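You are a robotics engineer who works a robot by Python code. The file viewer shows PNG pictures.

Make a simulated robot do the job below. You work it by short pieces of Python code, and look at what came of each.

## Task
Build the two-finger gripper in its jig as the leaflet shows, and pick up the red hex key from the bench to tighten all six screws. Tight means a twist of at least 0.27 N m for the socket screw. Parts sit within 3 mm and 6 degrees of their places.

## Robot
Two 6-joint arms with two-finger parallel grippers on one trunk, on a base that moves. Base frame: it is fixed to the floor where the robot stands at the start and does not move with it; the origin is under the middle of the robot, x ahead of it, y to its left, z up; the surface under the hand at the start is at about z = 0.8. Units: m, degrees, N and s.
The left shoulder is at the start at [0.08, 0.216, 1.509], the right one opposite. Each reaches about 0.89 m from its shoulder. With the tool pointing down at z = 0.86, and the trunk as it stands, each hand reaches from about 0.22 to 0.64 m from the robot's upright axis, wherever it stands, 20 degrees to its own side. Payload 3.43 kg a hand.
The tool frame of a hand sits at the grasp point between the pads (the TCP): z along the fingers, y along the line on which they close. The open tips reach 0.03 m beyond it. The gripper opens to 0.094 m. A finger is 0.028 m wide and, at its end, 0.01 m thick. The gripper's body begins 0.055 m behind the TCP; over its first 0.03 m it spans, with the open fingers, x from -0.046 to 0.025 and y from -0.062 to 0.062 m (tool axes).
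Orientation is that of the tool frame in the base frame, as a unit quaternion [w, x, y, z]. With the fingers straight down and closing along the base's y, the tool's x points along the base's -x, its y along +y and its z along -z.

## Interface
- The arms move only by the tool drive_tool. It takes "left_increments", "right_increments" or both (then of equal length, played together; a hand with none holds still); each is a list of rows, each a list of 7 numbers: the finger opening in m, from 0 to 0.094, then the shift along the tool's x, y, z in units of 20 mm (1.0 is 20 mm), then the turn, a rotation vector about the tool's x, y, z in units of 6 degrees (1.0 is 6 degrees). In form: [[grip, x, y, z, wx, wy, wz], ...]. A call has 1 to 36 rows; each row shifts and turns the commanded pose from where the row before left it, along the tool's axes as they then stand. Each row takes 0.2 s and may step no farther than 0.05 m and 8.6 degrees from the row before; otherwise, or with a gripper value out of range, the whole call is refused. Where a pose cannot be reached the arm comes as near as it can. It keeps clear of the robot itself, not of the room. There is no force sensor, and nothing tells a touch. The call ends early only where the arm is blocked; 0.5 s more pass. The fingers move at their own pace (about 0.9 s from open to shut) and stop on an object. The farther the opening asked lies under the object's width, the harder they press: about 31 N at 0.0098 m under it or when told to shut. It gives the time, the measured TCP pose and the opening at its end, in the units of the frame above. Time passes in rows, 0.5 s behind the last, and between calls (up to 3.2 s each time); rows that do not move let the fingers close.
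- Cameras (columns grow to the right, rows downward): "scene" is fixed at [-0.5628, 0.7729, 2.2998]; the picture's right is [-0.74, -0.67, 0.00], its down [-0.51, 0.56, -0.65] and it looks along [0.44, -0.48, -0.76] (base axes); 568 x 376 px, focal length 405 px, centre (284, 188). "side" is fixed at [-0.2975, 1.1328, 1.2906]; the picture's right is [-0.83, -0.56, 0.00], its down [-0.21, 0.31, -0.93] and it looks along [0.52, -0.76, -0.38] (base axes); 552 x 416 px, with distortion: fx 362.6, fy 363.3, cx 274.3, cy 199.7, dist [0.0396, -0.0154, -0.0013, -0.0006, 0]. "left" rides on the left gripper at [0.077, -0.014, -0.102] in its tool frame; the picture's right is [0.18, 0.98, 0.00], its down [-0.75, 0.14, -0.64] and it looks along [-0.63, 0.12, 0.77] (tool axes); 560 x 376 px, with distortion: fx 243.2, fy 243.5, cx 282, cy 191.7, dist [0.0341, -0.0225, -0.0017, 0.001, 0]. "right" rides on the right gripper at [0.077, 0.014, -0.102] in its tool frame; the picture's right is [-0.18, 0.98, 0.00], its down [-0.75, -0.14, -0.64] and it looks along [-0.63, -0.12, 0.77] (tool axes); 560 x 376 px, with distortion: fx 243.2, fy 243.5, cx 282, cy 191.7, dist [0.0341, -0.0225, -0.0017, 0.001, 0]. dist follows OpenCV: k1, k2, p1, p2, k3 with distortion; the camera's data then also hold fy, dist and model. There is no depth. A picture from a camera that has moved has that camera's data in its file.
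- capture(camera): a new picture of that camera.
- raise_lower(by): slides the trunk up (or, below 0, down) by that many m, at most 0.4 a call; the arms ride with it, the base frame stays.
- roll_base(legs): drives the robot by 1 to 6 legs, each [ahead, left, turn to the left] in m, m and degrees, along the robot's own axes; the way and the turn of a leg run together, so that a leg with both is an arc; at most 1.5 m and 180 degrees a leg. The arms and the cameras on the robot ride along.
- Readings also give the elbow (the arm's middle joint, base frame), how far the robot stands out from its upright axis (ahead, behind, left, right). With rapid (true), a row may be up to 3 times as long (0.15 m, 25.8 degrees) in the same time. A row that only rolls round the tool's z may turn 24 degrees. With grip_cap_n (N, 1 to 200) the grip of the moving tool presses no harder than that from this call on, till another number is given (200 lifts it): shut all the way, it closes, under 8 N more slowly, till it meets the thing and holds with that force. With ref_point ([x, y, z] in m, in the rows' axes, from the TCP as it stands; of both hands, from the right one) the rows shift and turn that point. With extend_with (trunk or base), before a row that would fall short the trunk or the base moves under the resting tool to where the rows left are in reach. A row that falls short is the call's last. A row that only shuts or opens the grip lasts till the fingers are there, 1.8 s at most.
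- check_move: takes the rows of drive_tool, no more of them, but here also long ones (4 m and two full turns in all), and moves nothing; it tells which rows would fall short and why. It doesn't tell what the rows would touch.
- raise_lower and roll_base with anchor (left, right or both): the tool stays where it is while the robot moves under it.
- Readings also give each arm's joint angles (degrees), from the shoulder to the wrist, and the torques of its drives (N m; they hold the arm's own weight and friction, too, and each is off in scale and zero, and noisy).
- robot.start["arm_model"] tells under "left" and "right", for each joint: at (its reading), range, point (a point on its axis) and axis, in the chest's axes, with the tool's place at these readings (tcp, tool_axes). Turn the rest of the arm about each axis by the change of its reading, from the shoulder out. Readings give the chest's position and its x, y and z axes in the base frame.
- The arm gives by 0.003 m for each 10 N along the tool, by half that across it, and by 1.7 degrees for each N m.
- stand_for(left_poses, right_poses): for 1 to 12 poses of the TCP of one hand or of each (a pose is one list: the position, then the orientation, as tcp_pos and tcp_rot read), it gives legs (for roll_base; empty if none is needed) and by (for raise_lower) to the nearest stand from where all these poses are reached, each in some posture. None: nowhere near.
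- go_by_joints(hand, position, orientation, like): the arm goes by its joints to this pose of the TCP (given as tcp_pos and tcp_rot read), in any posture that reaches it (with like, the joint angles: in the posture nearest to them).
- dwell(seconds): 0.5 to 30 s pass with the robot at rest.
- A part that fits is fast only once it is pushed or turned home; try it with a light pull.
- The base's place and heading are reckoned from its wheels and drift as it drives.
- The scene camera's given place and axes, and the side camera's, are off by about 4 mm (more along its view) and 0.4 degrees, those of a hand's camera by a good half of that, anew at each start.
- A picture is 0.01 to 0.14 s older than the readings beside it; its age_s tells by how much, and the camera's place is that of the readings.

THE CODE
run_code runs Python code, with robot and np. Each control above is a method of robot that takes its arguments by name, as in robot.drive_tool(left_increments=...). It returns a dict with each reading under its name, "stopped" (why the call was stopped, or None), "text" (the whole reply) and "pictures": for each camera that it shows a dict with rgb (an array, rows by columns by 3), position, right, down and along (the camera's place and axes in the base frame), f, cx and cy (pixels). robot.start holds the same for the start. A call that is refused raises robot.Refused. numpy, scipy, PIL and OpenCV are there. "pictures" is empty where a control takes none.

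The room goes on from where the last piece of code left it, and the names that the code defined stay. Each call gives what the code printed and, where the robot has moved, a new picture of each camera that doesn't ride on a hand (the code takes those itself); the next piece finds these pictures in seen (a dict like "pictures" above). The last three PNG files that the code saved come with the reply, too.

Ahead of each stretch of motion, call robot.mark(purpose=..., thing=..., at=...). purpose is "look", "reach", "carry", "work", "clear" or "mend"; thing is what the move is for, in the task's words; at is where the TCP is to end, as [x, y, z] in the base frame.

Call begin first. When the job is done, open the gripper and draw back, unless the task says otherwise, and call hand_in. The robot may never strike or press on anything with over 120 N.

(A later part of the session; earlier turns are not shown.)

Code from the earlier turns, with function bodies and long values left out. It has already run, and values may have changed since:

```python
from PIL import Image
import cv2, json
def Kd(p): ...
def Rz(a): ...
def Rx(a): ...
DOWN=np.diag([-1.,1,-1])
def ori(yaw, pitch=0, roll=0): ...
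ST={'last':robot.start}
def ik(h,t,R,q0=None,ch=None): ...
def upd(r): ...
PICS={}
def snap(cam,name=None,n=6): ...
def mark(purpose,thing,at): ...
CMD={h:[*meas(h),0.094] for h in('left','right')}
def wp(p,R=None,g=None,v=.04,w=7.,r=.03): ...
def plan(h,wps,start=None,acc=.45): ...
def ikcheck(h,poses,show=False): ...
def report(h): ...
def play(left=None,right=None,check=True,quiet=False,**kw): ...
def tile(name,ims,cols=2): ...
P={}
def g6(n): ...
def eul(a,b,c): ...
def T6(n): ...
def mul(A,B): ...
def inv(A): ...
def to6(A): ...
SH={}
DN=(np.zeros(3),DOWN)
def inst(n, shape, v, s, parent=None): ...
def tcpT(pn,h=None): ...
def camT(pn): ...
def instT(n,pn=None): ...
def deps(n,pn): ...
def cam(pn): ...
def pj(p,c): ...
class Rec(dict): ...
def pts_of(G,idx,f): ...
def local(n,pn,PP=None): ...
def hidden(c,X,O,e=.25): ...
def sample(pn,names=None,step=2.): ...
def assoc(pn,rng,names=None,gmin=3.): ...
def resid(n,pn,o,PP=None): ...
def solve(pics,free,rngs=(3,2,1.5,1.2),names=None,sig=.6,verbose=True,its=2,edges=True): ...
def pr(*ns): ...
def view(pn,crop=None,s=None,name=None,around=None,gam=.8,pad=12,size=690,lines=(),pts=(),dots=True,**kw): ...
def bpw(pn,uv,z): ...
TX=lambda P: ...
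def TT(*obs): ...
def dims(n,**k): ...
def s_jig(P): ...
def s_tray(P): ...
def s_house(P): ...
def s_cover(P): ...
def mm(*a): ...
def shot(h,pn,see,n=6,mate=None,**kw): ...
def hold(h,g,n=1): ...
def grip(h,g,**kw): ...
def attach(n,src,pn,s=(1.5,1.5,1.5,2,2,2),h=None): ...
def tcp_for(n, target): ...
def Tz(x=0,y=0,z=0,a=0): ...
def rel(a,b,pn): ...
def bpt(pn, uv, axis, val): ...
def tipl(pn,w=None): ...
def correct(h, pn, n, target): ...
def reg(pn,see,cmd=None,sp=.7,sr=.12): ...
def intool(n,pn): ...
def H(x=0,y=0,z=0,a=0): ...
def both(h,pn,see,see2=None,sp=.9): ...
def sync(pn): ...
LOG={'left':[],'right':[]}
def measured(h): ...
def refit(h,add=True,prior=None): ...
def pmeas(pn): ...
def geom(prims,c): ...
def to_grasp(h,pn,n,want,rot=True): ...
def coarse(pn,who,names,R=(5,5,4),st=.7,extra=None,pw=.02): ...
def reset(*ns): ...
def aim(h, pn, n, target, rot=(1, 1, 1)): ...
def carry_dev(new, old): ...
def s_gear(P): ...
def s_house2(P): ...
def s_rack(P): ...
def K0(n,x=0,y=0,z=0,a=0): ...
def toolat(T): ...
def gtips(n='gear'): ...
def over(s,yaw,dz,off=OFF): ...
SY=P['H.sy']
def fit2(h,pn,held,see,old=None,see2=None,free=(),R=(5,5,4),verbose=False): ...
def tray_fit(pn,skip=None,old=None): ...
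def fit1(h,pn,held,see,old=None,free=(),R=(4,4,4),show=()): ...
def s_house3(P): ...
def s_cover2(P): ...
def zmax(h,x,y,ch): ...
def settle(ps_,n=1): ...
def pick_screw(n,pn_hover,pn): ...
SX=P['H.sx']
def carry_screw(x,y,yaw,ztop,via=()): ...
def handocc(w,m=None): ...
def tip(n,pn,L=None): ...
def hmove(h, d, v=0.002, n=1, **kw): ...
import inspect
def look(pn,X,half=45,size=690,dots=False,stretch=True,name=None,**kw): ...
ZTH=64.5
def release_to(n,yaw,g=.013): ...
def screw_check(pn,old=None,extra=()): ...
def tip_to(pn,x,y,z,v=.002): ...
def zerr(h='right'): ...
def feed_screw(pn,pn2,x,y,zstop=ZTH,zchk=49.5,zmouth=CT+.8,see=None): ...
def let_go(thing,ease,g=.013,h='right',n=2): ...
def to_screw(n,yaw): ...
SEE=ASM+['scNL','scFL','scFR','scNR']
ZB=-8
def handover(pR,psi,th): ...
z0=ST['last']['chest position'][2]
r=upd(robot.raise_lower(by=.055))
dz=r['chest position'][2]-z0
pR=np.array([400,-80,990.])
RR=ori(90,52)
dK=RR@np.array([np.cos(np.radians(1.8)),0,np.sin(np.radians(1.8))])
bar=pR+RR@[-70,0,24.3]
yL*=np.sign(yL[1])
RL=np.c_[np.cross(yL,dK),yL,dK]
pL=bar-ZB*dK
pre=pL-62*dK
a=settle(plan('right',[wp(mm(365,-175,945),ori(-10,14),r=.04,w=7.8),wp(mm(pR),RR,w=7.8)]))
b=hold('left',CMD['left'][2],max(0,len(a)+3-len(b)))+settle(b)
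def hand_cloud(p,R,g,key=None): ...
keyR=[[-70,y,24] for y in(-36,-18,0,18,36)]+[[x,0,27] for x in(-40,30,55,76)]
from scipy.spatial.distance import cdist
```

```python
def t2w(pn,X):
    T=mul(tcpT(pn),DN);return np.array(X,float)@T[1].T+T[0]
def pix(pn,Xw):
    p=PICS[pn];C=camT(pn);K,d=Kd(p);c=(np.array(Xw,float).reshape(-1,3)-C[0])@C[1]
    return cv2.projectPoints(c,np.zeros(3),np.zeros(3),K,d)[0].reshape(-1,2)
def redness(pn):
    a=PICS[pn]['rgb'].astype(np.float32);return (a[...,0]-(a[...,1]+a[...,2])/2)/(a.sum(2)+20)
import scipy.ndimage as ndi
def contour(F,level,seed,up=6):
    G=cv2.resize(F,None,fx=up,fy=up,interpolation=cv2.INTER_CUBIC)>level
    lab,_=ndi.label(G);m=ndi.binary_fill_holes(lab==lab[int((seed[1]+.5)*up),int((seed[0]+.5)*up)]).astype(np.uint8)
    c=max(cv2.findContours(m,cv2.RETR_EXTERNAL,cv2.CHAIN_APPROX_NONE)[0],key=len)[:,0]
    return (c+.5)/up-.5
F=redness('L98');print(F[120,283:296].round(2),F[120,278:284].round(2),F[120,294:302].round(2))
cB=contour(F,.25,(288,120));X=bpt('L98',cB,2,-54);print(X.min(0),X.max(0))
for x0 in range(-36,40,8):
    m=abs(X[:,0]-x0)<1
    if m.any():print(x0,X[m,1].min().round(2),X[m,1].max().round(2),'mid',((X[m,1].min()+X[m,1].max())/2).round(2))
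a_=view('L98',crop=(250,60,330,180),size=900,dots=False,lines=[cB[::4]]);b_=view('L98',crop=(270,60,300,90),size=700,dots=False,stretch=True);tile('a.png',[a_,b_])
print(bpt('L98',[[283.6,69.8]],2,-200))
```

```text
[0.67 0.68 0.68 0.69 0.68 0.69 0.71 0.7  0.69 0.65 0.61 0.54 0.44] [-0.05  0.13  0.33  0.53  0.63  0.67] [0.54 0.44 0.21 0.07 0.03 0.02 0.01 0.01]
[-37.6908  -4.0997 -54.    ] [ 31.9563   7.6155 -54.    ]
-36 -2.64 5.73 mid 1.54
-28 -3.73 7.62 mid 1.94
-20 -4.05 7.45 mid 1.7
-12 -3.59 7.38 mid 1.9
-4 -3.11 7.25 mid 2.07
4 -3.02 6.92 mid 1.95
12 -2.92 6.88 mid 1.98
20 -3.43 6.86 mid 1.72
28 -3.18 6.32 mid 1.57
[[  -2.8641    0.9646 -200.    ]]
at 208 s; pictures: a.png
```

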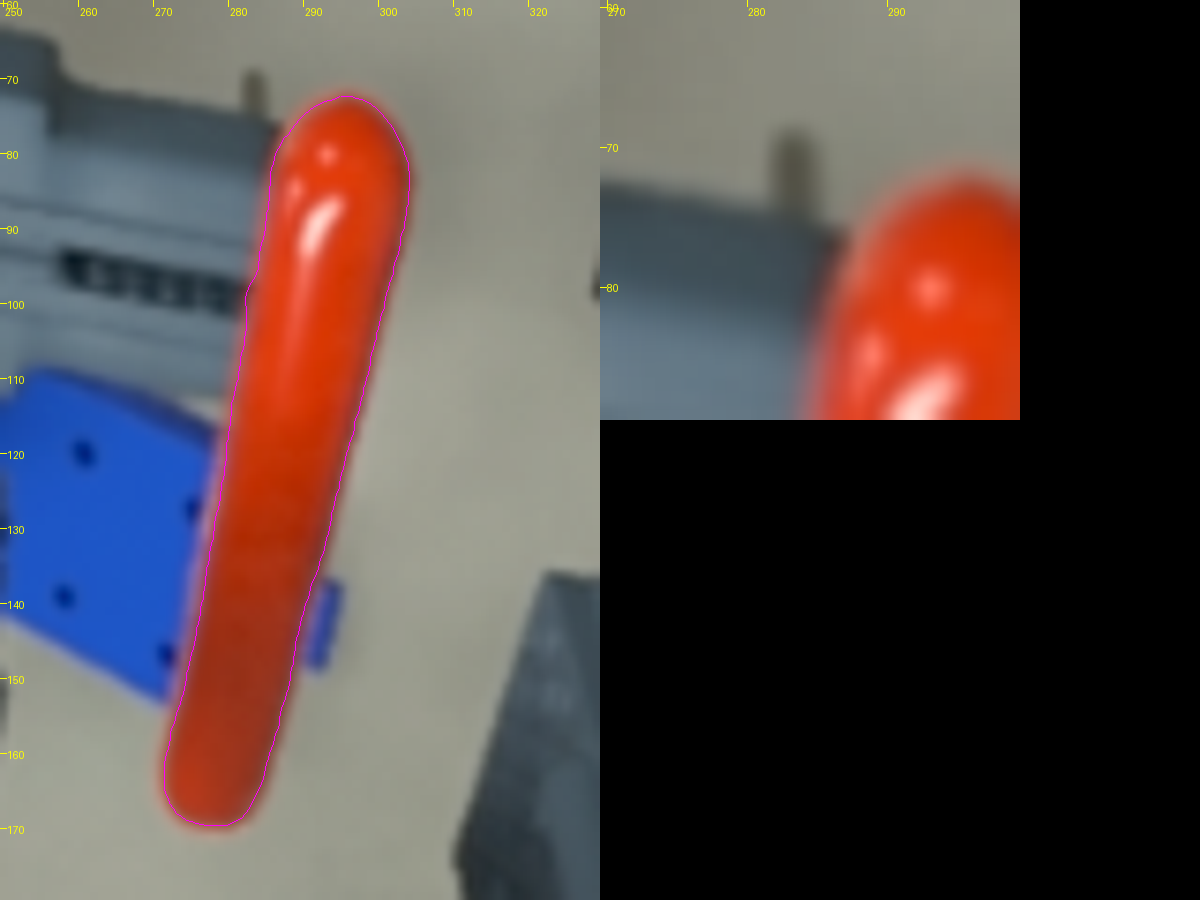

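```python
def tmove(h,d,R=None,v=.012,g=None,n=1,**kw):
    # d in mm, upright tool axes (x ahead, y left, z up)
    p=CMD[h][0]+CMD[h][1]@DOWN@mm(d);return play(**{h:settle(plan(h,[wp(p,R,g=g,v=v)]),n)},**kw)
Rn=CMD['left'][1]@DOWN@Rx(-.3)@DOWN
pn_=CMD['left'][0]+CMD['left'][1]@DOWN@mm(-1.4,1.9,-62)
mark('reach','red hex key',pn_)
play(left=settle(plan('left',[wp(pn_,Rn,g=.026,v=.014)])));refit('left')
both('left','L99',[],sp=1.5)
F=redness('L99');uv=pix('L99',t2w('L99',[-20,0,8]))[0];cB=contour(F,.3,uv);X=bpt('L99',cB,2,8)
for x0 in range(-36,40,8):
    m=abs(X[:,0]-x0)<1
    if m.any():print(x0,X[m,1].min().round(2),X[m,1].max().round(2),'mid',((X[m,1].min()+X[m,1].max())/2).round(2))
print(X.min(0),X.max(0))
view('L99',crop=(160,40,400,240),size=1100,dots=False,name='a.png',pts=[pix('L99',t2w('L99',[0,0,-138]))[0]])
```

```text
left t 209.9 at [ 0.4007 -0.021   1.0235] err mm [1.7 0.1 0.8] cam err [ 1.8 -1.6 -0.9] rot [ 0.18 -0.23  0.07] grip 0.0265
-36 -4.65 3.35 mid -0.65
-28 -6.56 5.6 mid -0.48
-20 -5.45 5.84 mid 0.19
-12 -5.07 5.92 mid 0.42
-4 -5.0 5.35 mid 0.17
4 -4.42 5.14 mid 0.36
[-37.3398  -6.5632   8.    ] [8.4311 5.9313 8.    ]
at 210 s; pictures: scene, side, a.png
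```

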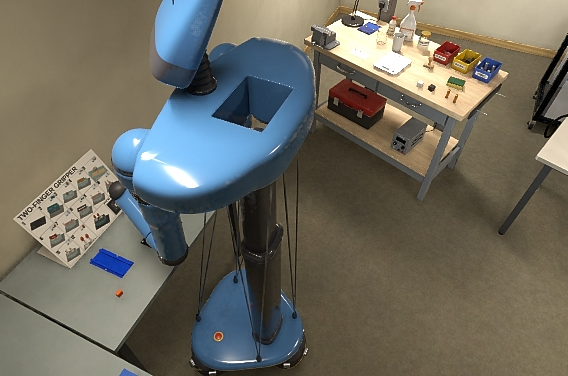

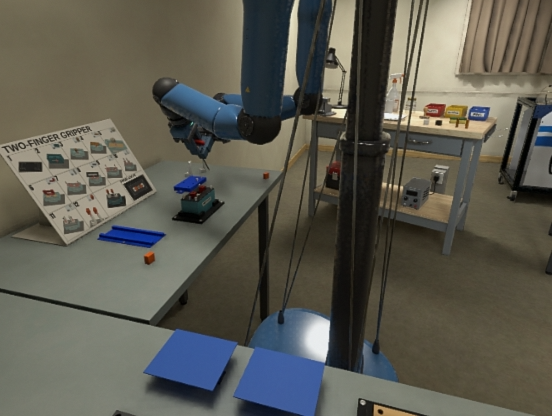

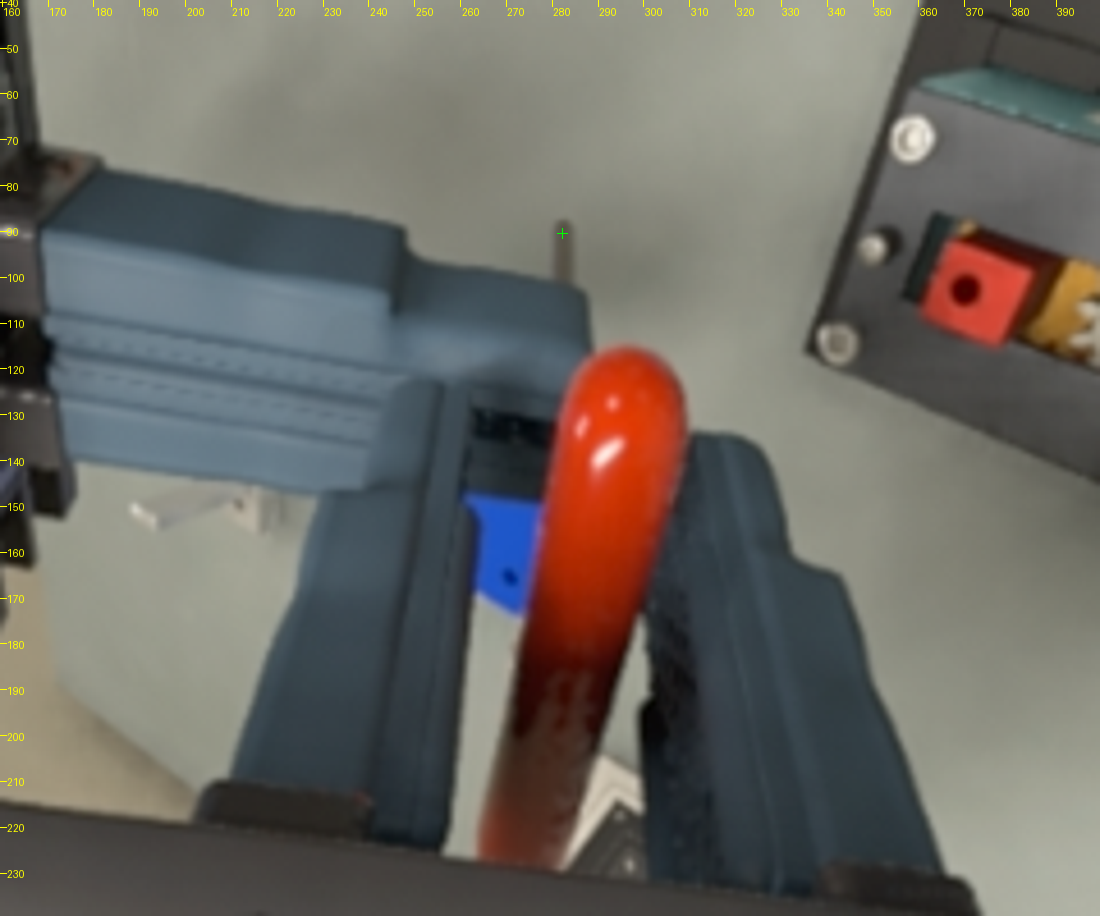

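```python
grip('left',0)
both('left','L100',[],sp=1.5)
w=ST['last']['left_gripper_width'];print(w)
assert .004<w<.018
HOV={'L':[x.copy() if hasattr(x,'copy') else x for x in CMD['left']],'R':[x.copy() if hasattr(x,'copy') else x for x in CMD['right']]}
mark('clear','red hex key',CMD['right'][0]-CMD['right'][1][:,2]*.04)
grip('right',.02)
both('left','L101',[],sp=1.5)
tile('a.png',[view(k,crop=(220,70,340,240),size=900,dots=False,pts=[pix(k,t2w(k,[0,0,-138]))[0]]) for k in('L100','L101')])
view('L101o',crop=(180,0,400,240),size=900,dots=False,name='b.png',pts=pix('L101o',t2w('L101',[[0,0,-z] for z in(0,30,60,90,120)])))
```

```text
left t 210.6 at [ 0.4004 -0.0232  1.0233] err mm [ 1.1 -2.   0.6] cam err [-0.  -0.6 -1.5] rot [ 0.15 -0.1   0.13] grip 0.0158
0.0158
right t 211.4 at [ 0.4004 -0.081   0.9894] err mm [ 0.4 -0.9 -0.6] cam err [-0.7  0.4 -0.2] rot [ 0.21  0.19 -0.26] grip 0.0202
at 211 s; pictures: scene, side, a.png, b.png
```

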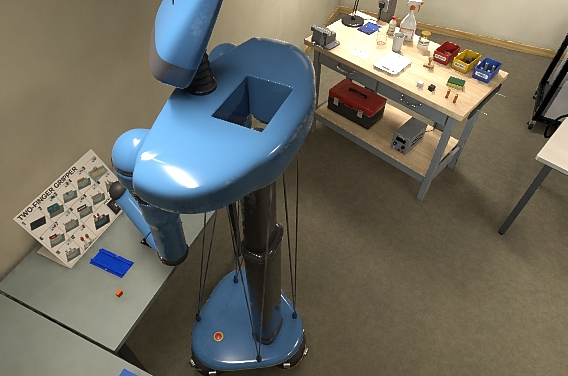

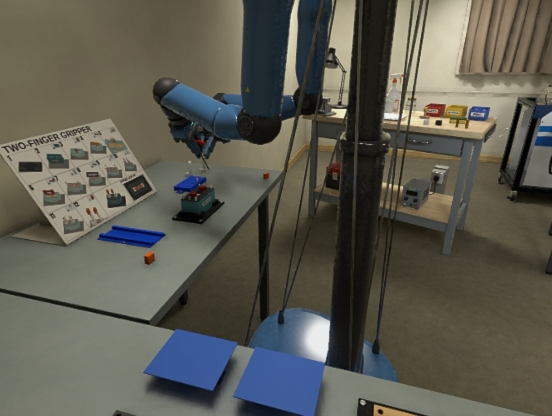

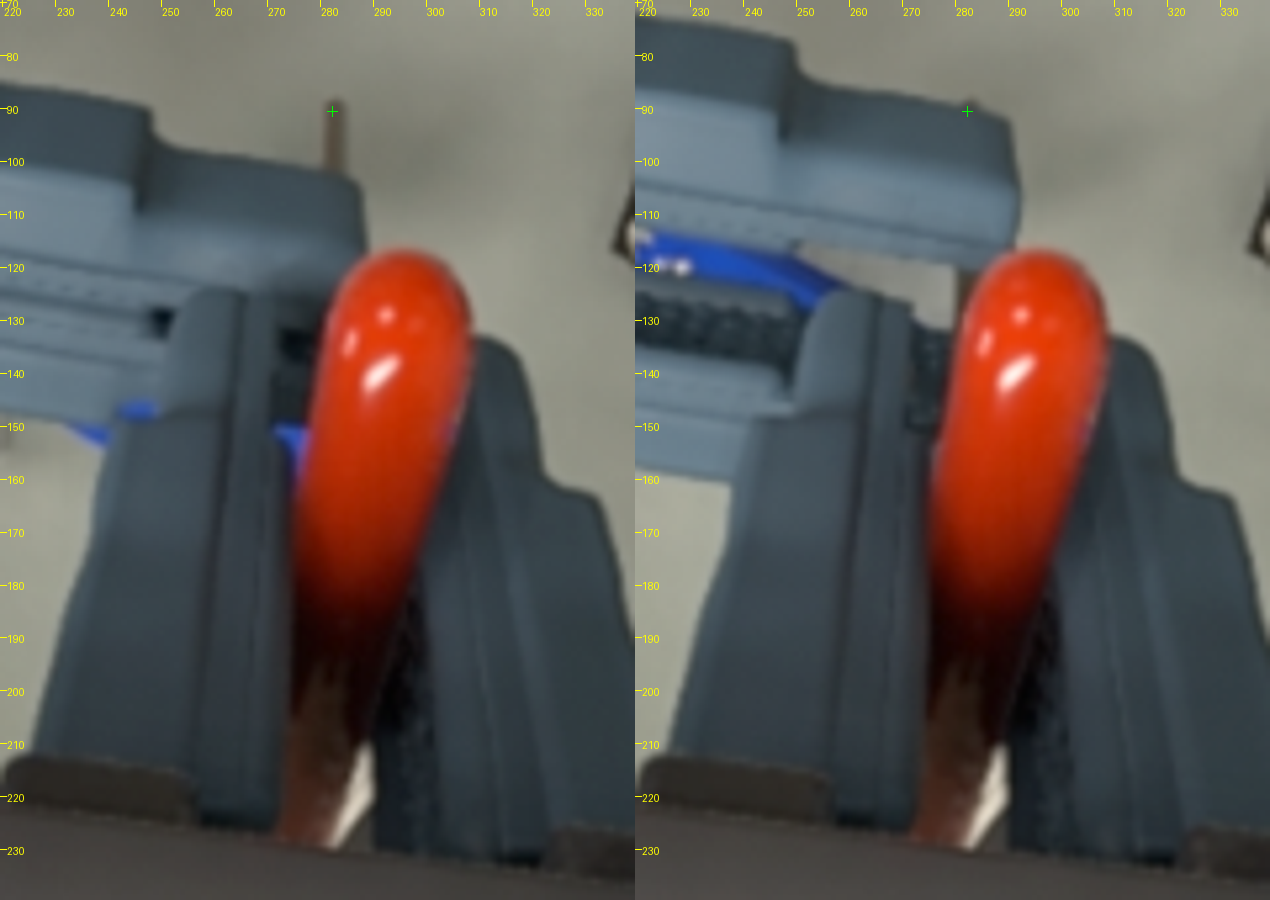

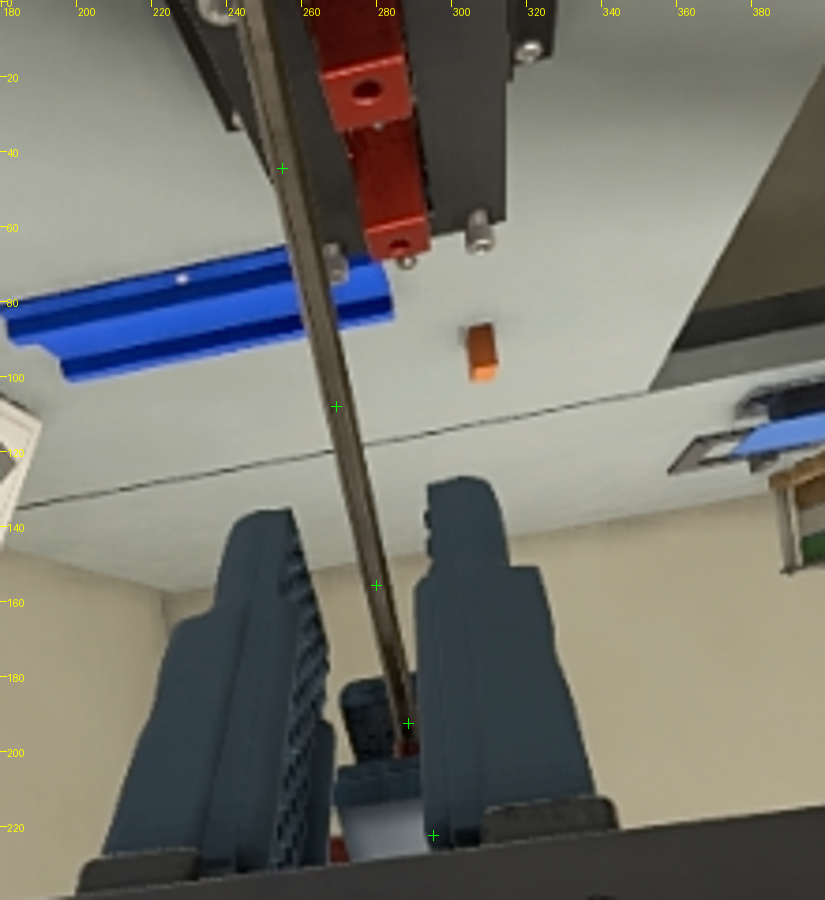

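```python
dims('KY',L=(146.,1.),r=(2.15,.2))
SH['key']=lambda P:[('cyl',0,0,-P['KY.L'],-40,P['KY.r'],'bv'),('occ',-38,38,-6,6,-11,8),('occ',-4.5,4.5,-4.5,4.5,-34,0)]
inst('key','key',[0,.2,8,0,0,0],[.5,.2,1.,0,1.,1.],'left')
def key_tip_tool():
    T=T6('key');return T[0]+T[1]@[0,0,-P['KY.L']]
def key_pose(tipW,yaw):
    # TCP pose with the key upright and its tip at tipW (mm)
    t,R=mul(mul((np.array(tipW,float)+[0,0,P['KY.L']],Rz(yaw)),inv(T6('key'))),inv(DN));return t/1e3,R
def spin(p0,R0,p1,R1,deg,g,step=22.):
    pass
tipW=H(SX,-SY,ZTH+7)[0]
for yaw in(120,125,130,135):
    p,R=key_pose(tipW,yaw);print(yaw,ik('left',p,R,[-35,10,0,100,0,-105,160])[0].round(1))
OBSR=(mm(405,-112,926),ori(90,55))
p,R=key_pose(tipW,20)
a=settle(plan('right',[wp(CMD['right'][0]-CMD['right'][1][:,2]*.034,g=.085,r=.015),wp(*OBSR)]))
b=hold('left',0,3)+plan('left',[wp(p+mm(0,2,4),R)])
keyL=[[x,0,-8] for x in(-36,-18,18,36)]+[[0,0,z] for z in range(0,139,15)]
print(len(a),len(b),[int(cdist(hand_cloud(*a[min(i,len(a)-1)]),hand_cloud(*b[min(i,len(b)-1)],keyL)).min()) for i in range(max(len(a),len(b)))])
print([int(cdist(hand_cloud(*a[-1]),hand_cloud(*key_pose(tipW-[0,0,12],y),0,keyL)).min()) for y in range(-220,140,20)])
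print([(np.array(q[0])*1e3+q[1][:,2]*138).round().tolist() for q in b])
```

```text
120 [ -39.5   12.9    0.    94.2    0.  -107.   158.8]
125 [ -39.5   12.9    0.    94.2    0.  -107.   163.8]
130 [ -39.5   12.9    0.    94.2    0.  -107.   168.8]
135 [ -39.1   12.9    0.    94.2    0.3 -107.   172. ]
6 12 [33, 40, 39, 39, 41, 42, 40, 39, 41, 43, 45, 46]
[45, 45, 45, 45, 45, 45, 45, 45, 45, 45, 45, 45, 45, 45, 45, 45, 45, 45]
[[399.0, -103.0, 912.0], [399.0, -103.0, 912.0], [399.0, -103.0, 912.0], [400.0, -102.0, 910.0], [403.0, -98.0, 905.0], [406.0, -90.0, 899.0], [409.0, -82.0, 893.0], [411.0, -74.0, 889.0], [413.0, -65.0, 885.0], [413.0, -56.0, 883.0], [413.0, -51.0, 883.0], [413.0, -49.0, 883.0]]
at 211 s; pictures: none, as the robot has not moved
```

```python
p,R=key_pose(tipW,128);p1,R1=key_pose(tipW+[0,0,5],45)
b=hold('left',0,2)+settle(plan('left',[wp(p1,R1,w=8.,r=0),wp(p,R,w=8.)]))
print(len(b),[int(cdist(hand_cloud(*a[min(i,len(a)-1)]),hand_cloud(*b[min(i,len(b)-1)],keyL)).min()) for i in range(max(len(a),len(b)))])
print([(np.array(q[0])*1e3+q[1][:,2]*138).round().tolist() for q in b])
mark('carry','red hex key',p)
play(left=b,right=a);print(refit('left'),refit('right'));print(ST['last']['left_joint angles'],ST['last']['left_joint torques'],ST['last']['trunk travel left (down, up)'])
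ps=fit2('left','L102',[],SEE,R=(5,5,4))
for q in ps:PICS[q]['see'].append('key')
X=H(SX,-SY,ZTH+3)[0]
tile('a.png',[look('L102',X,half=30,dots=True),look('L102o',X,half=30,dots=True)])
tile('b.png',[Image.fromarray(PICS[q]['rgb']).resize((700,470),Image.BICUBIC) for q in ps])
```

```text
24 [33, 40, 40, 41, 39, 36, 35, 36, 38, 41, 44, 44, 44, 44, 45, 45, 45, 45, 45, 45, 45, 45, 45, 45]
[[399.0, -103.0, 912.0], [399.0, -103.0, 912.0], [401.0, -102.0, 910.0], [404.0, -99.0, 907.0], [409.0, -94.0, 901.0], [412.0, -87.0, 896.0], [415.0, -80.0, 892.0], [416.0, -72.0, 888.0], [416.0, -64.0, 886.0], [415.0, -57.0, 884.0], [413.0, -51.0, 884.0], [413.0, -51.0, 883.0], [413.0, -51.0, 883.0], [413.0, -51.0, 882.0], [413.0, -51.0, 882.0], [413.0, -51.0, 881.0], [413.0, -50.0, 881.0], [413.0, -50.0, 880.0], [413.0, -50.0, 880.0], [413.0, -50.0, 879.0], [413.0, -50.0, 879.0], [413.0, -50.0, 879.0], [413.0, -50.0, 879.0], [413.0, -50.0, 879.0]]
left t 216.3 at [ 0.4139 -0.0522  1.0156] err mm [ 0.6 -1.9 -1.1] cam err [-1.1 -1.4 -1.1] rot [ 0.08 -0.04  0.15] grip 0.0158
right t 216.3 at [ 0.4048 -0.1112  0.9246] err mm [-0.2  0.8 -1.4] cam err [-1.   1.9 -1.7] rot [-0.13  0.21  0.08] grip 0.085
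[ 0.01 -0.17 -0.21  0.03 -0.    0.01] [-0.09  0.14 -0.19 -0.02  0.03  0.01]
[-39.8, 13.0, 0.0, 94.3, -0.1, -107.3, 167.2] [-0.13, 12.72, -0.02, 6.68, 0.02, 0.1, -0.06] [-0.84, 0.0]
house [ 0.17 -0.01  0.41] scores 0.65 0.64 hand-cmd [ 0.38 -0.86 -0.04]
at 216 s; pictures: scene, side, a.png, b.png
```

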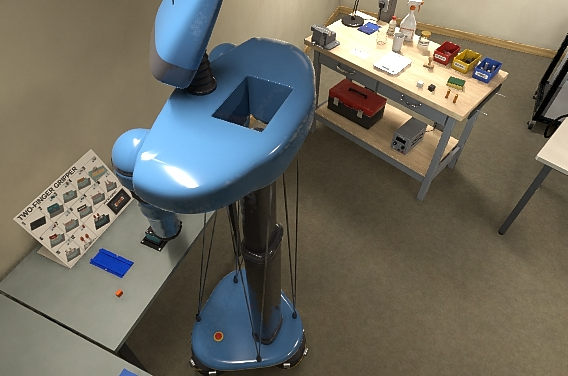

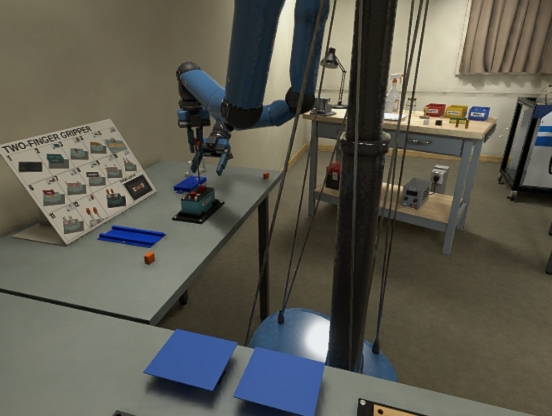

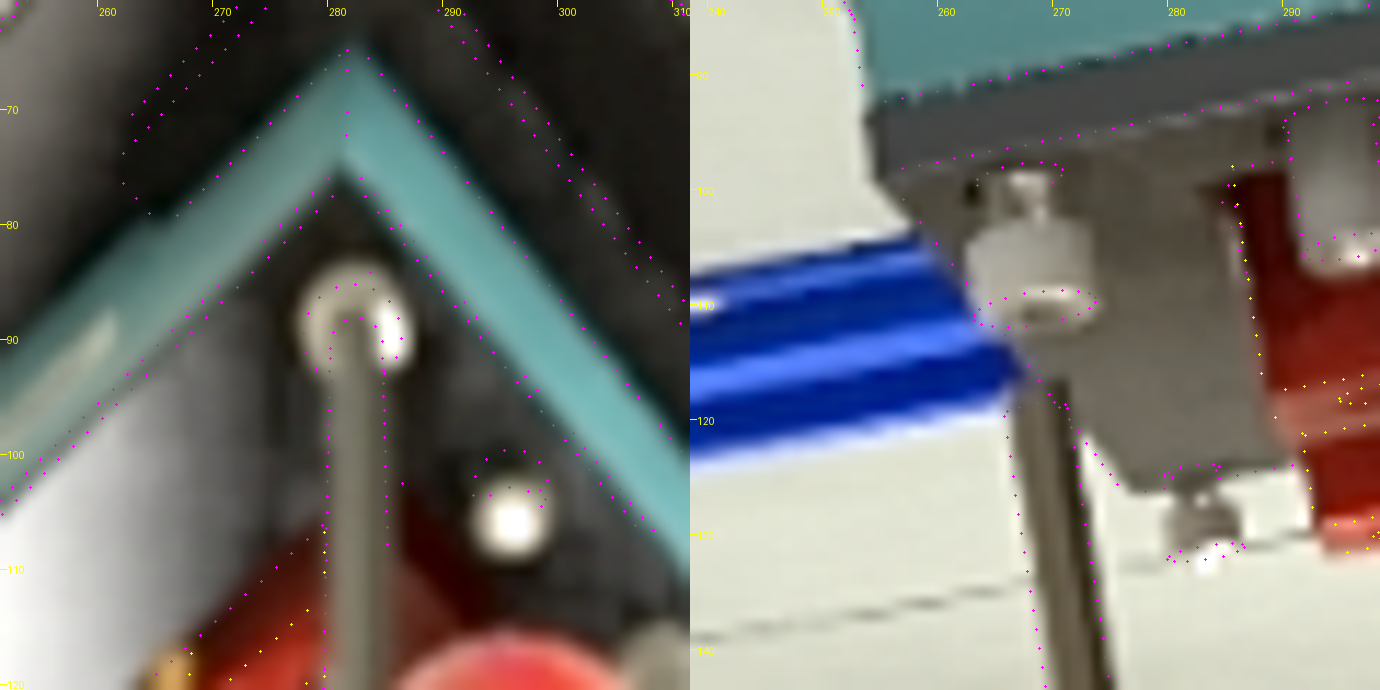

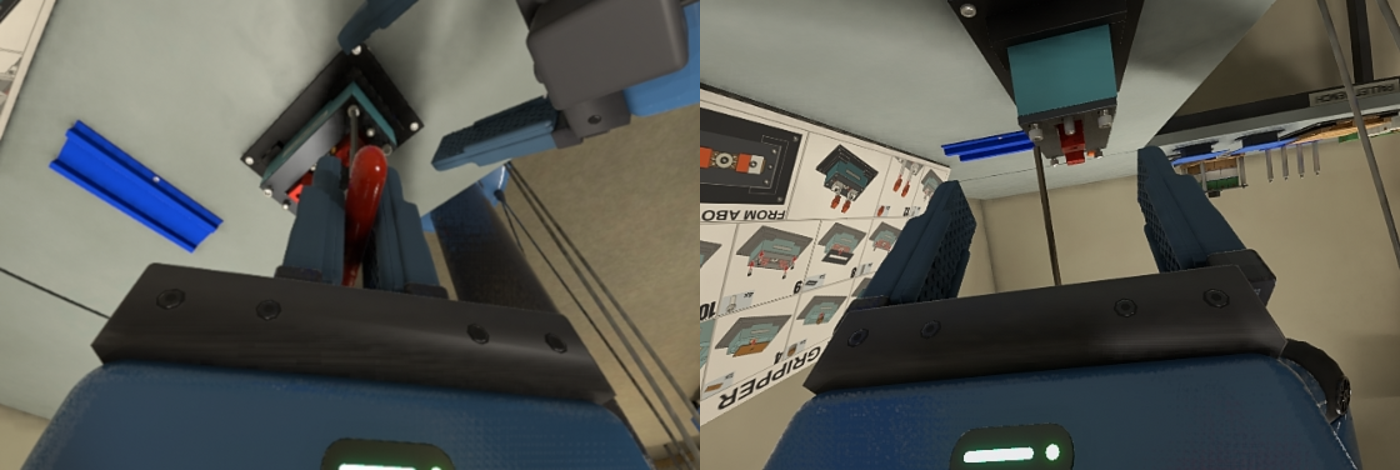

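```python
P['KY.L']=147.5
PICS['L100']['see']=[]
solve(ps,ps+['house','key','KY.L','scFR','scNR','scFL','scNL'],rngs=(2,1.5,1.2))
def ktip(pn):
    T=mul(inv(instT('house')),instT('key',pn));return T[0]+T[1]@[0,0,-P['KY.L']]
print('tip in house',ktip('L102').round(2),'in tool',key_tip_tool().round(2),rel('key','house','L102').round(2),g6('scFR').round(2))
tile('a.png',[look('L102',X,half=16,dots=True),look('L102o',X,half=16,dots=True)])
tile('b.png',[look('L102',X,half=16,dots=False),look('L100',t2w('L100',key_tip_tool()),half=16,pts=[pix('L100',t2w('L100',key_tip_tool()))[0]])])
```

```text
{'L102:house': (15, 0.6), 'L102:jig': (177, 0.33), 'L102:cover': (48, 0.56), 'L102:rackR': (21, 0.33), 'L102:pinR': (5, 0.27), 'L102:pinL': (5, 0.8), 'L102:scFL': (11, 0.42), 'L102:scFR': (6, 0.53), 'L102:key': (35, 0.67), 'L102o:house': (88, 0.29), 'L102o:jig': (244, 0.31), 'L102o:cover': (94, 0.53), 'L102o:rackL': (15, 0.43), 'L102o:rackR': (25, 0.55), 'L102o:pinR': (13, 0.61), 'L102o:scNL': (2, 0.79), 'L102o:scFL': (1, 1.33), 'L102o:scFR': (9, 0.43), 'L102o:scNR': (14, 0.56), 'L102o:key': (106, 0.31)}
L102 x=0.08(0.32) y=0.05(0.35) z=0.25(0.37) a=-0.31(0.07) b=-0.05(0.09) c=-0.04(0.10)
L102o x=1.18(0.20) y=0.31(0.25) z=-1.33(0.17) a=0.18(0.07) b=-0.02(0.07) c=-0.05(0.08)
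house x=0.22(0.12) y=-0.11(0.17) z=0.03(0.08) a=0.43(0.10) b=0.00(0.02) c=0.00(0.02)
key x=0.33(0.42) y=0.19(0.19) z=7.40(0.74) b=0.21(0.21) c=0.13(0.11)
KY.L L=146.59(0.74)
scFR x=20.93(0.22) y=-53.21(0.23) z=64.95(0.22)
scNR x=-21.05(0.21) y=-53.33(0.30) z=64.73(0.21)
scFL x=20.89(0.24) y=53.35(0.27) z=64.63(0.43)
scNL x=-20.85(0.28) y=53.35(0.30) z=64.39(0.49)
tip in house [ 21.37 -54.71  69.86] in tool [  -0.2     0.53 -139.18] [ 21.1  -54.12 216.45 127.24   0.25   0.06] [ 20.93 -53.21  64.95   0.     0.     0.  ]
at 216 s; pictures: a.png, b.png
```

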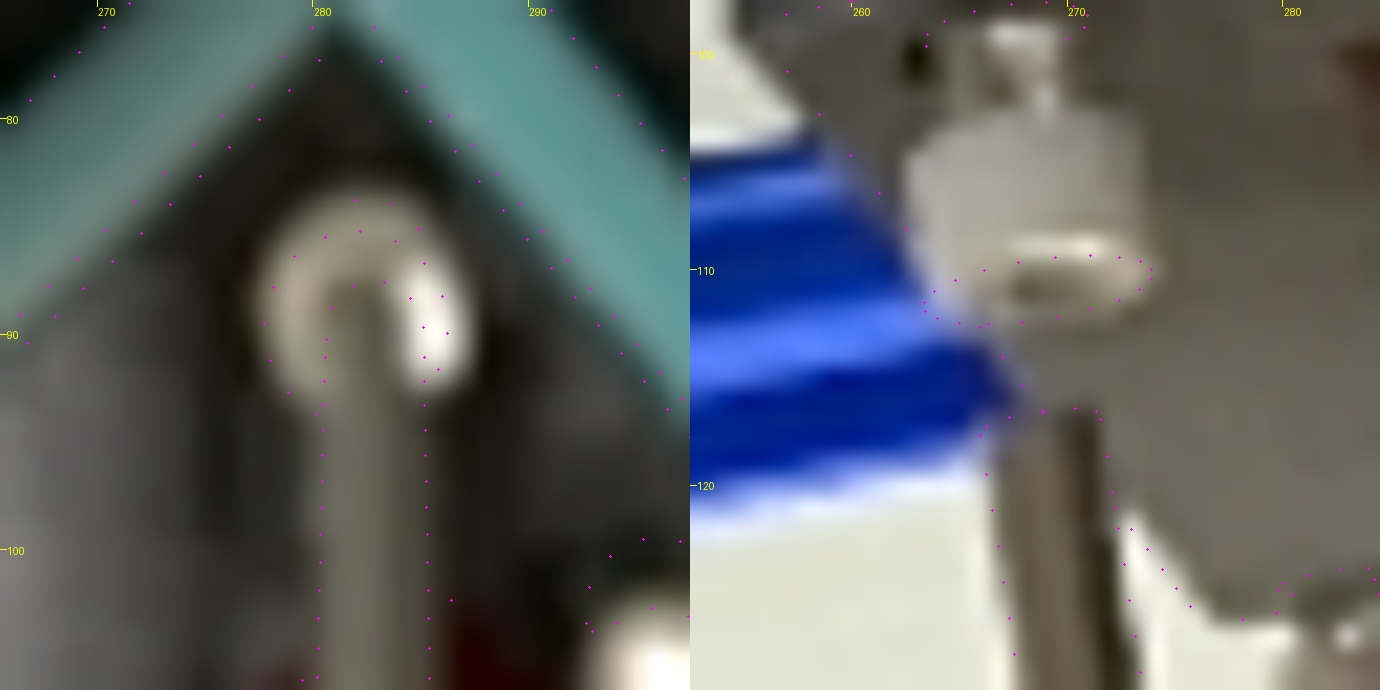

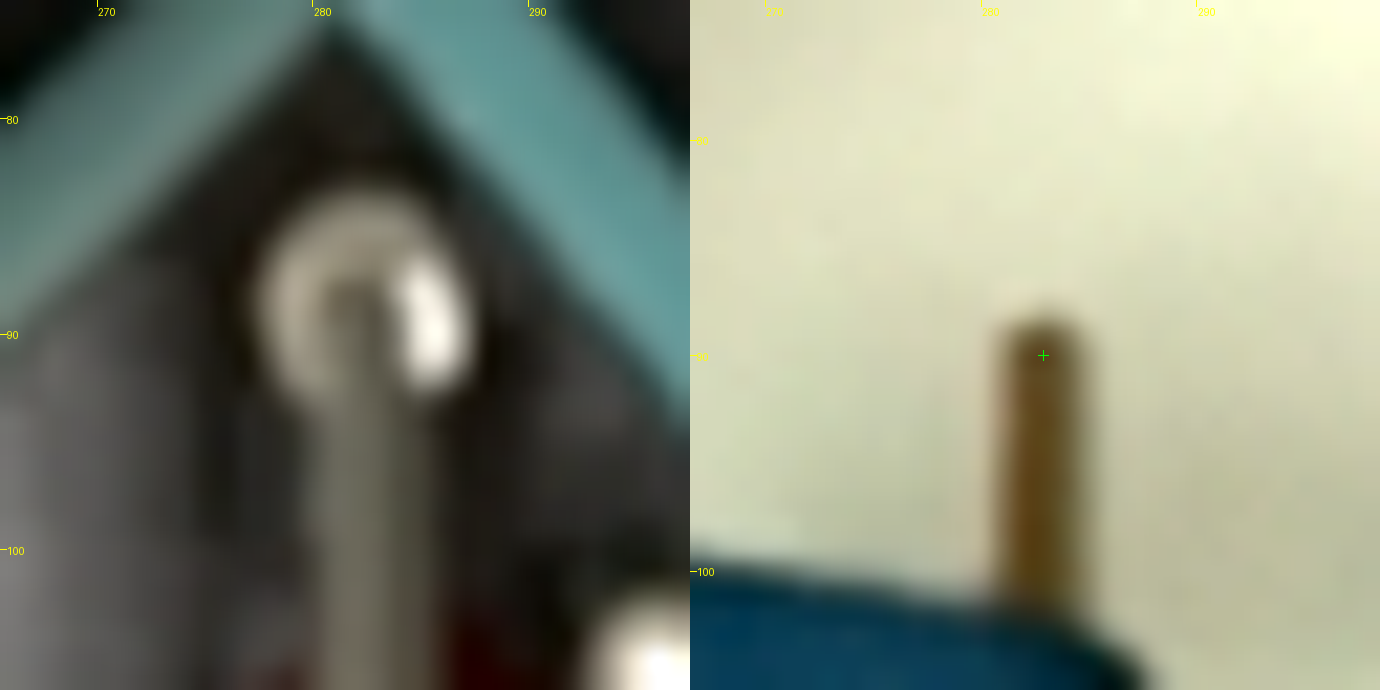

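```python
KN={'n':102,'old':'L102'}
def key_look(sc,pic=True,verbose=False,zs=.35,R=(3,3,3),half=18,rack=None):
    KN['n']+=1;pn='L%d'%KN['n'];old=KN['old']
    v=g6('key');inst('key','key',v,[.25,.15,zs,0,.6,.6],'left')
    v=g6(sc);inst(sc,'screw',v,[.2,.2,1.,0,0,0],'house')
    ps=both('left',pn,SEE+['key'],sp=1.3)
    if KN.get('obs_same',True):
        for k in 'xyzabc':P[pn+'o.'+k]=P[old+'o.'+k]
    fix=['house','jig','cover']
    a=coarse(pn,pn,fix+['rackL','rackR'],R=R,st=.6);b=coarse(pn+'o',pn+'o',fix,R=(1.5,1.5,1.5) if KN.get('obs_same',True) else (3,3,3),st=.5)
    solve(ps,ps+['house'],rngs=(2,),names=fix,verbose=False)
    solve(ps,ps+['house','key',sc]+list(rack or[]),rngs=(2,1.5,1.2),verbose=verbose)
    KN['old']=pn;KN['obs_same']=True;d=ktip(pn)-g6(sc)[:3];r=ST['last']
    e=(tcpT(pn)[0]-PICS[pn]['cmd'][0]*1e3)
    print(pn,'tip-screw',d.round(2),'screw z',round(g6(sc)[2],2),'tip in tool',key_tip_tool().round(2),'hand-cmd',e.round(2),'house',g6('house')[[0,1,3]].round(2),'sc',a[1],b[1],'J7',r['left_joint angles'][6],'T7',r['left_joint torques'][6],'w',r['left_gripper_width'])
    if pic:
        X=instT(sc)[0];tile('a.png',[look(pn,X,half=half,dots=True),look(pn+'o',X,half=half,dots=True)])
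    return d
mark('work','screw',CMD['left'][0]+mm(0,0,-8))
d=ktip('L102')-g6('scFR')[:3]
hmove('left',[-d[0],-d[1],1.2-d[2]],v=.003,n=0,quiet=True)
d=key_look('scFR')
```

```text
L103 tip-screw [0.97 1.65 1.88] screw z 65.02 tip in tool [   0.24    0.35 -139.12] hand-cmd [0.99 0.32 0.49] house [ 0.23 -0.22  0.29] sc 0.68 0.66 J7 166.9 T7 0.0 w 0.0158
at 217 s; pictures: scene, side, a.png
```

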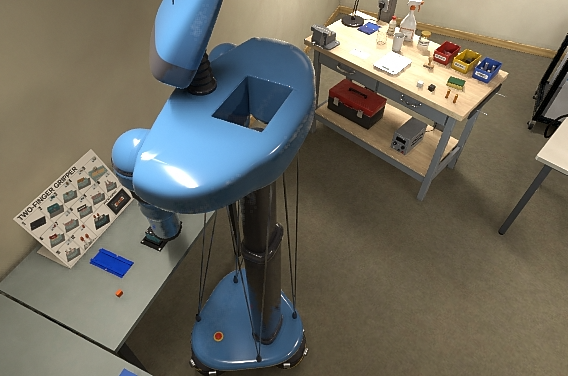

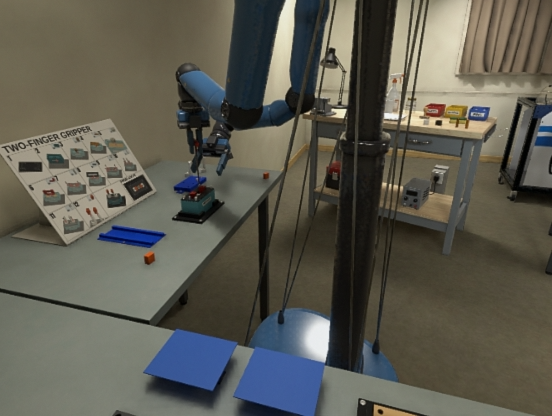

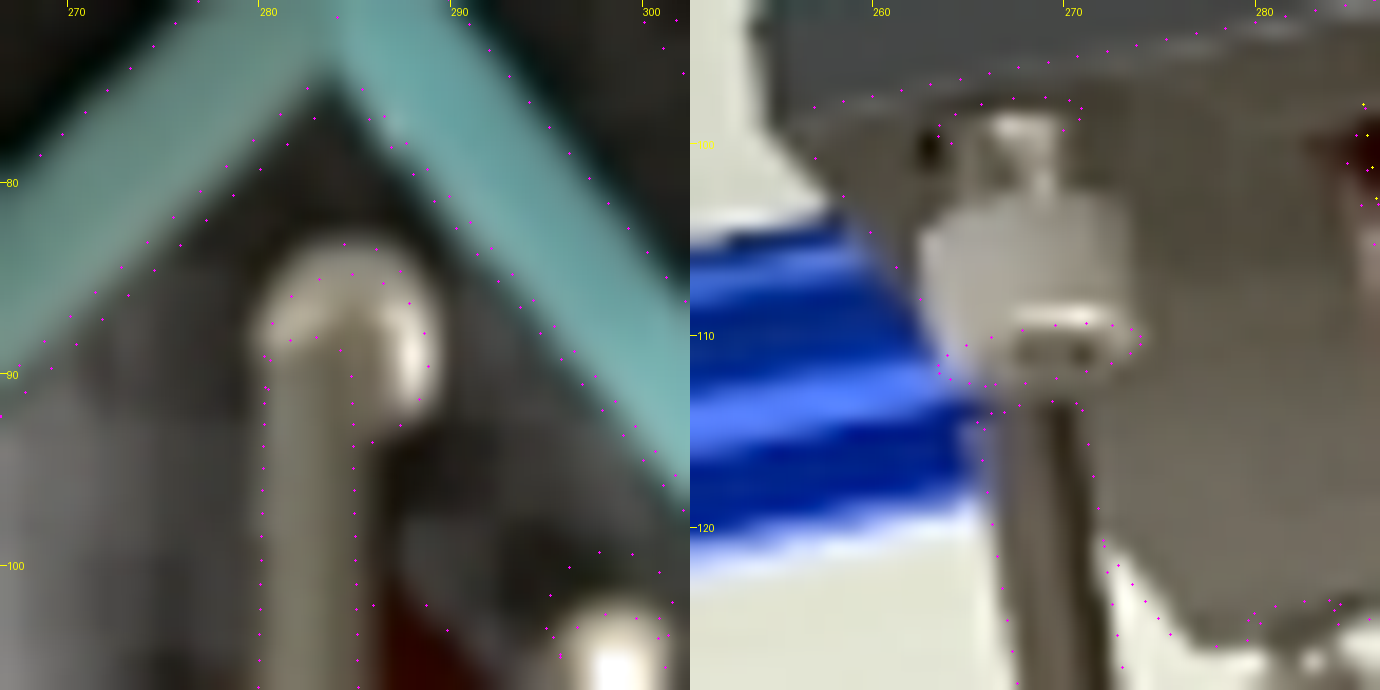

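```python
hmove('left',[-d[0],-d[1],0.9-d[2]],v=.003,n=0,quiet=True)
d=key_look('scFR')
print([round(P['L%d.%s'%(n,k)],2) for n in(102,103,104) for k in 'abc'],[ST['last']['left_joint angles']])
```

```text
L104 tip-screw [-0.56 -1.07 -0.15] screw z 65.09 tip in tool [  -0.43    0.6  -139.2 ] hand-cmd [ 0.03 -0.27 -0.42] house [ 0.23 -0.23  0.32] sc 0.67 0.65 J7 167.2 T7 -0.04 w 0.0158
[np.float64(-0.31), np.float64(-0.05), np.float64(-0.04), np.float64(-0.07), np.float64(-0.03), np.float64(-0.05), np.float64(-0.04), np.float64(-0.02), np.float64(0.01)] [[-39.8, 12.6, 0.0, 93.9, -0.1, -106.5, 167.2]]
at 218 s; pictures: scene, side, a.png
```

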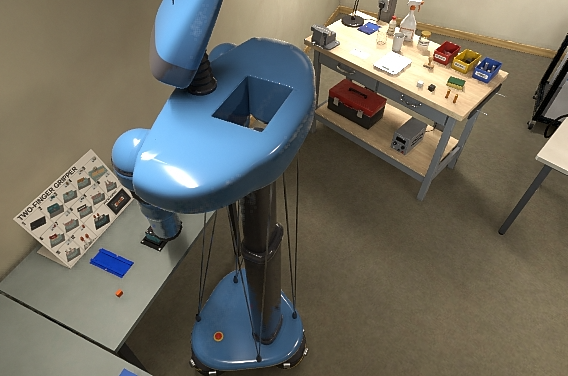

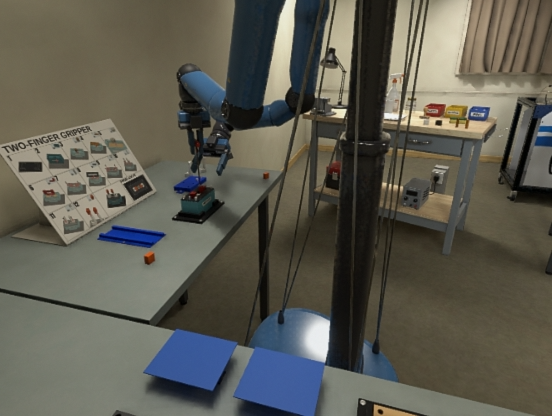

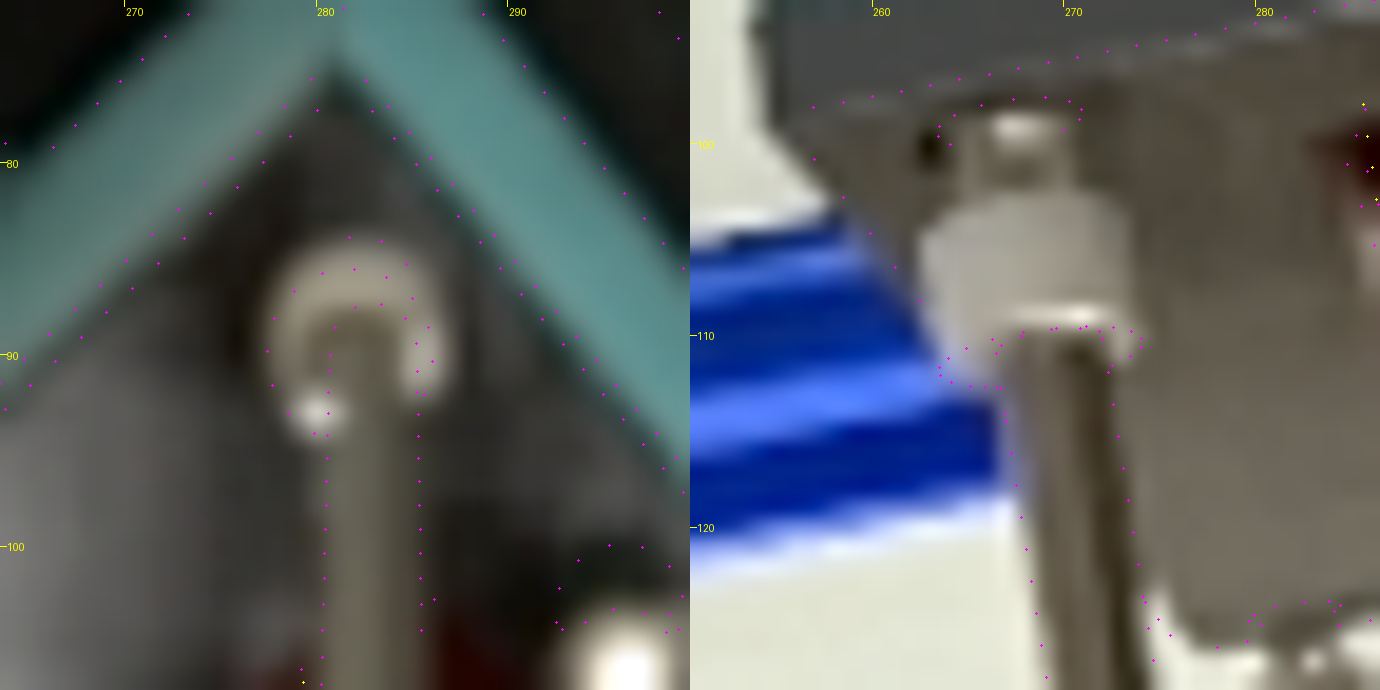

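```python
def rolls(start,deg,step=22.,ramp=True):
    # pure rolls about the tool's z (deg>0: clockwise from above)
    p,R,g=start;n=max(1,int(np.ceil(abs(deg)/step)));w=np.ones(n)
    if ramp and n>=4:
        n+=1;w=np.ones(n);w[0]=w[-1]=.5
    a=np.cumsum(w)/w.sum()*deg
    return [[p,R@Rz(x),g] for x in a]
def shift(start,d,v=.002):
    return plan('left',[wp(start[0]+instT('house')[1]@mm(d),v=v)],start=start)
a=shift(CMD['left'],[.35,.35,-2.6],v=.0013);a+=rolls(a[-1],70,step=12)
play(left=a,quiet=True)
d=key_look('scFR',zs=.2)
print(ST['last']['left_joint torques'])
```

```text
L105 tip-screw [-1.61 -1.51 -0.06] screw z 65.19 tip in tool [  -0.61    0.73 -139.16] hand-cmd [-0.41 -0.71  2.3 ] house [ 0.49 -0.12  0.18] sc 0.65 0.65 J7 97.1 T7 -0.06 w 0.0158
[0.21, 8.95, -0.09, 4.49, -0.15, -0.28, -0.06]
at 220 s; pictures: scene, side, a.png
```

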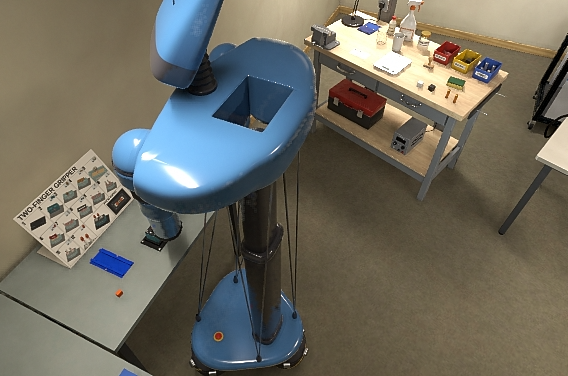

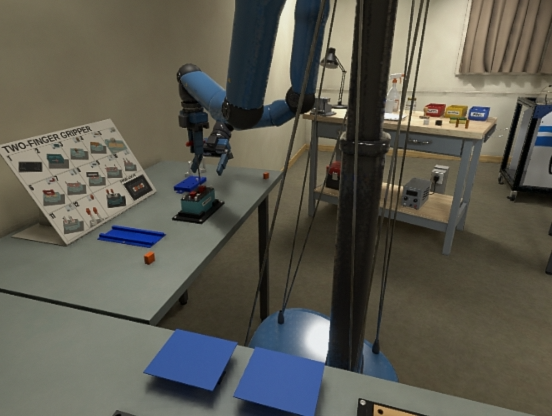

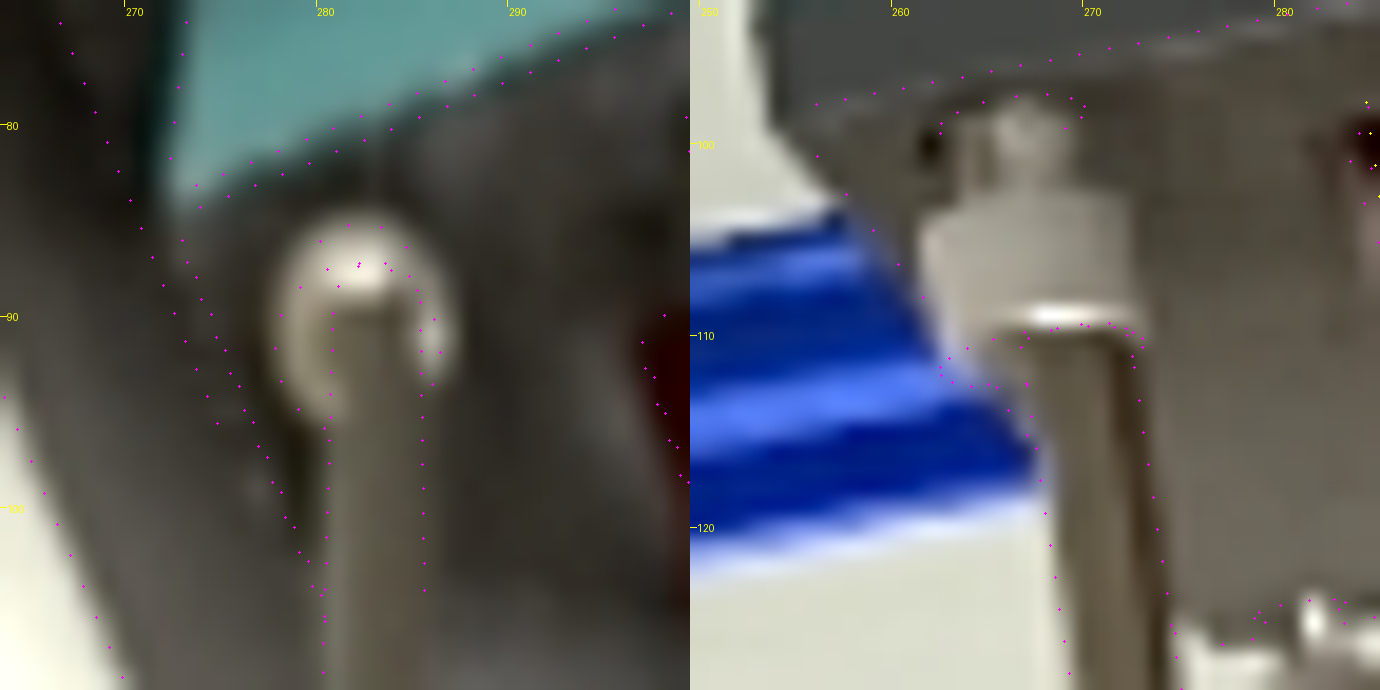

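```python
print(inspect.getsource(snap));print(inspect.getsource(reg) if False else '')
d=key_look('scFR',zs=.2)
for a_,b_ in(('L105','L106'),('L105o','L106o')):
    A=PICS[a_]['rgb'].astype(np.float32).mean(2)[40:130,220:340];B=PICS[b_]['rgb'].astype(np.float32).mean(2)[40:130,220:340]
    w=np.eye(2,3,dtype=np.float32);_,w=cv2.findTransformECC(A,B,w,cv2.MOTION_TRANSLATION);print(a_,w[:,2].round(3))
r=robot.capture(camera='left');print(r['text'][:600])
```

```text
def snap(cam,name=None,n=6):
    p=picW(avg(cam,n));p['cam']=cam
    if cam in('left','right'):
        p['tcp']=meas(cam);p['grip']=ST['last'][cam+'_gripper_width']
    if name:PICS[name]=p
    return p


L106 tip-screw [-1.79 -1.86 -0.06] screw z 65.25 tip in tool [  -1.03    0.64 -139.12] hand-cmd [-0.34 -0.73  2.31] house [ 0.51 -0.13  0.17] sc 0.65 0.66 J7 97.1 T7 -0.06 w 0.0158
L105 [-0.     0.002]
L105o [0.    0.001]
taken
at 220 s; pictures: a.png
```

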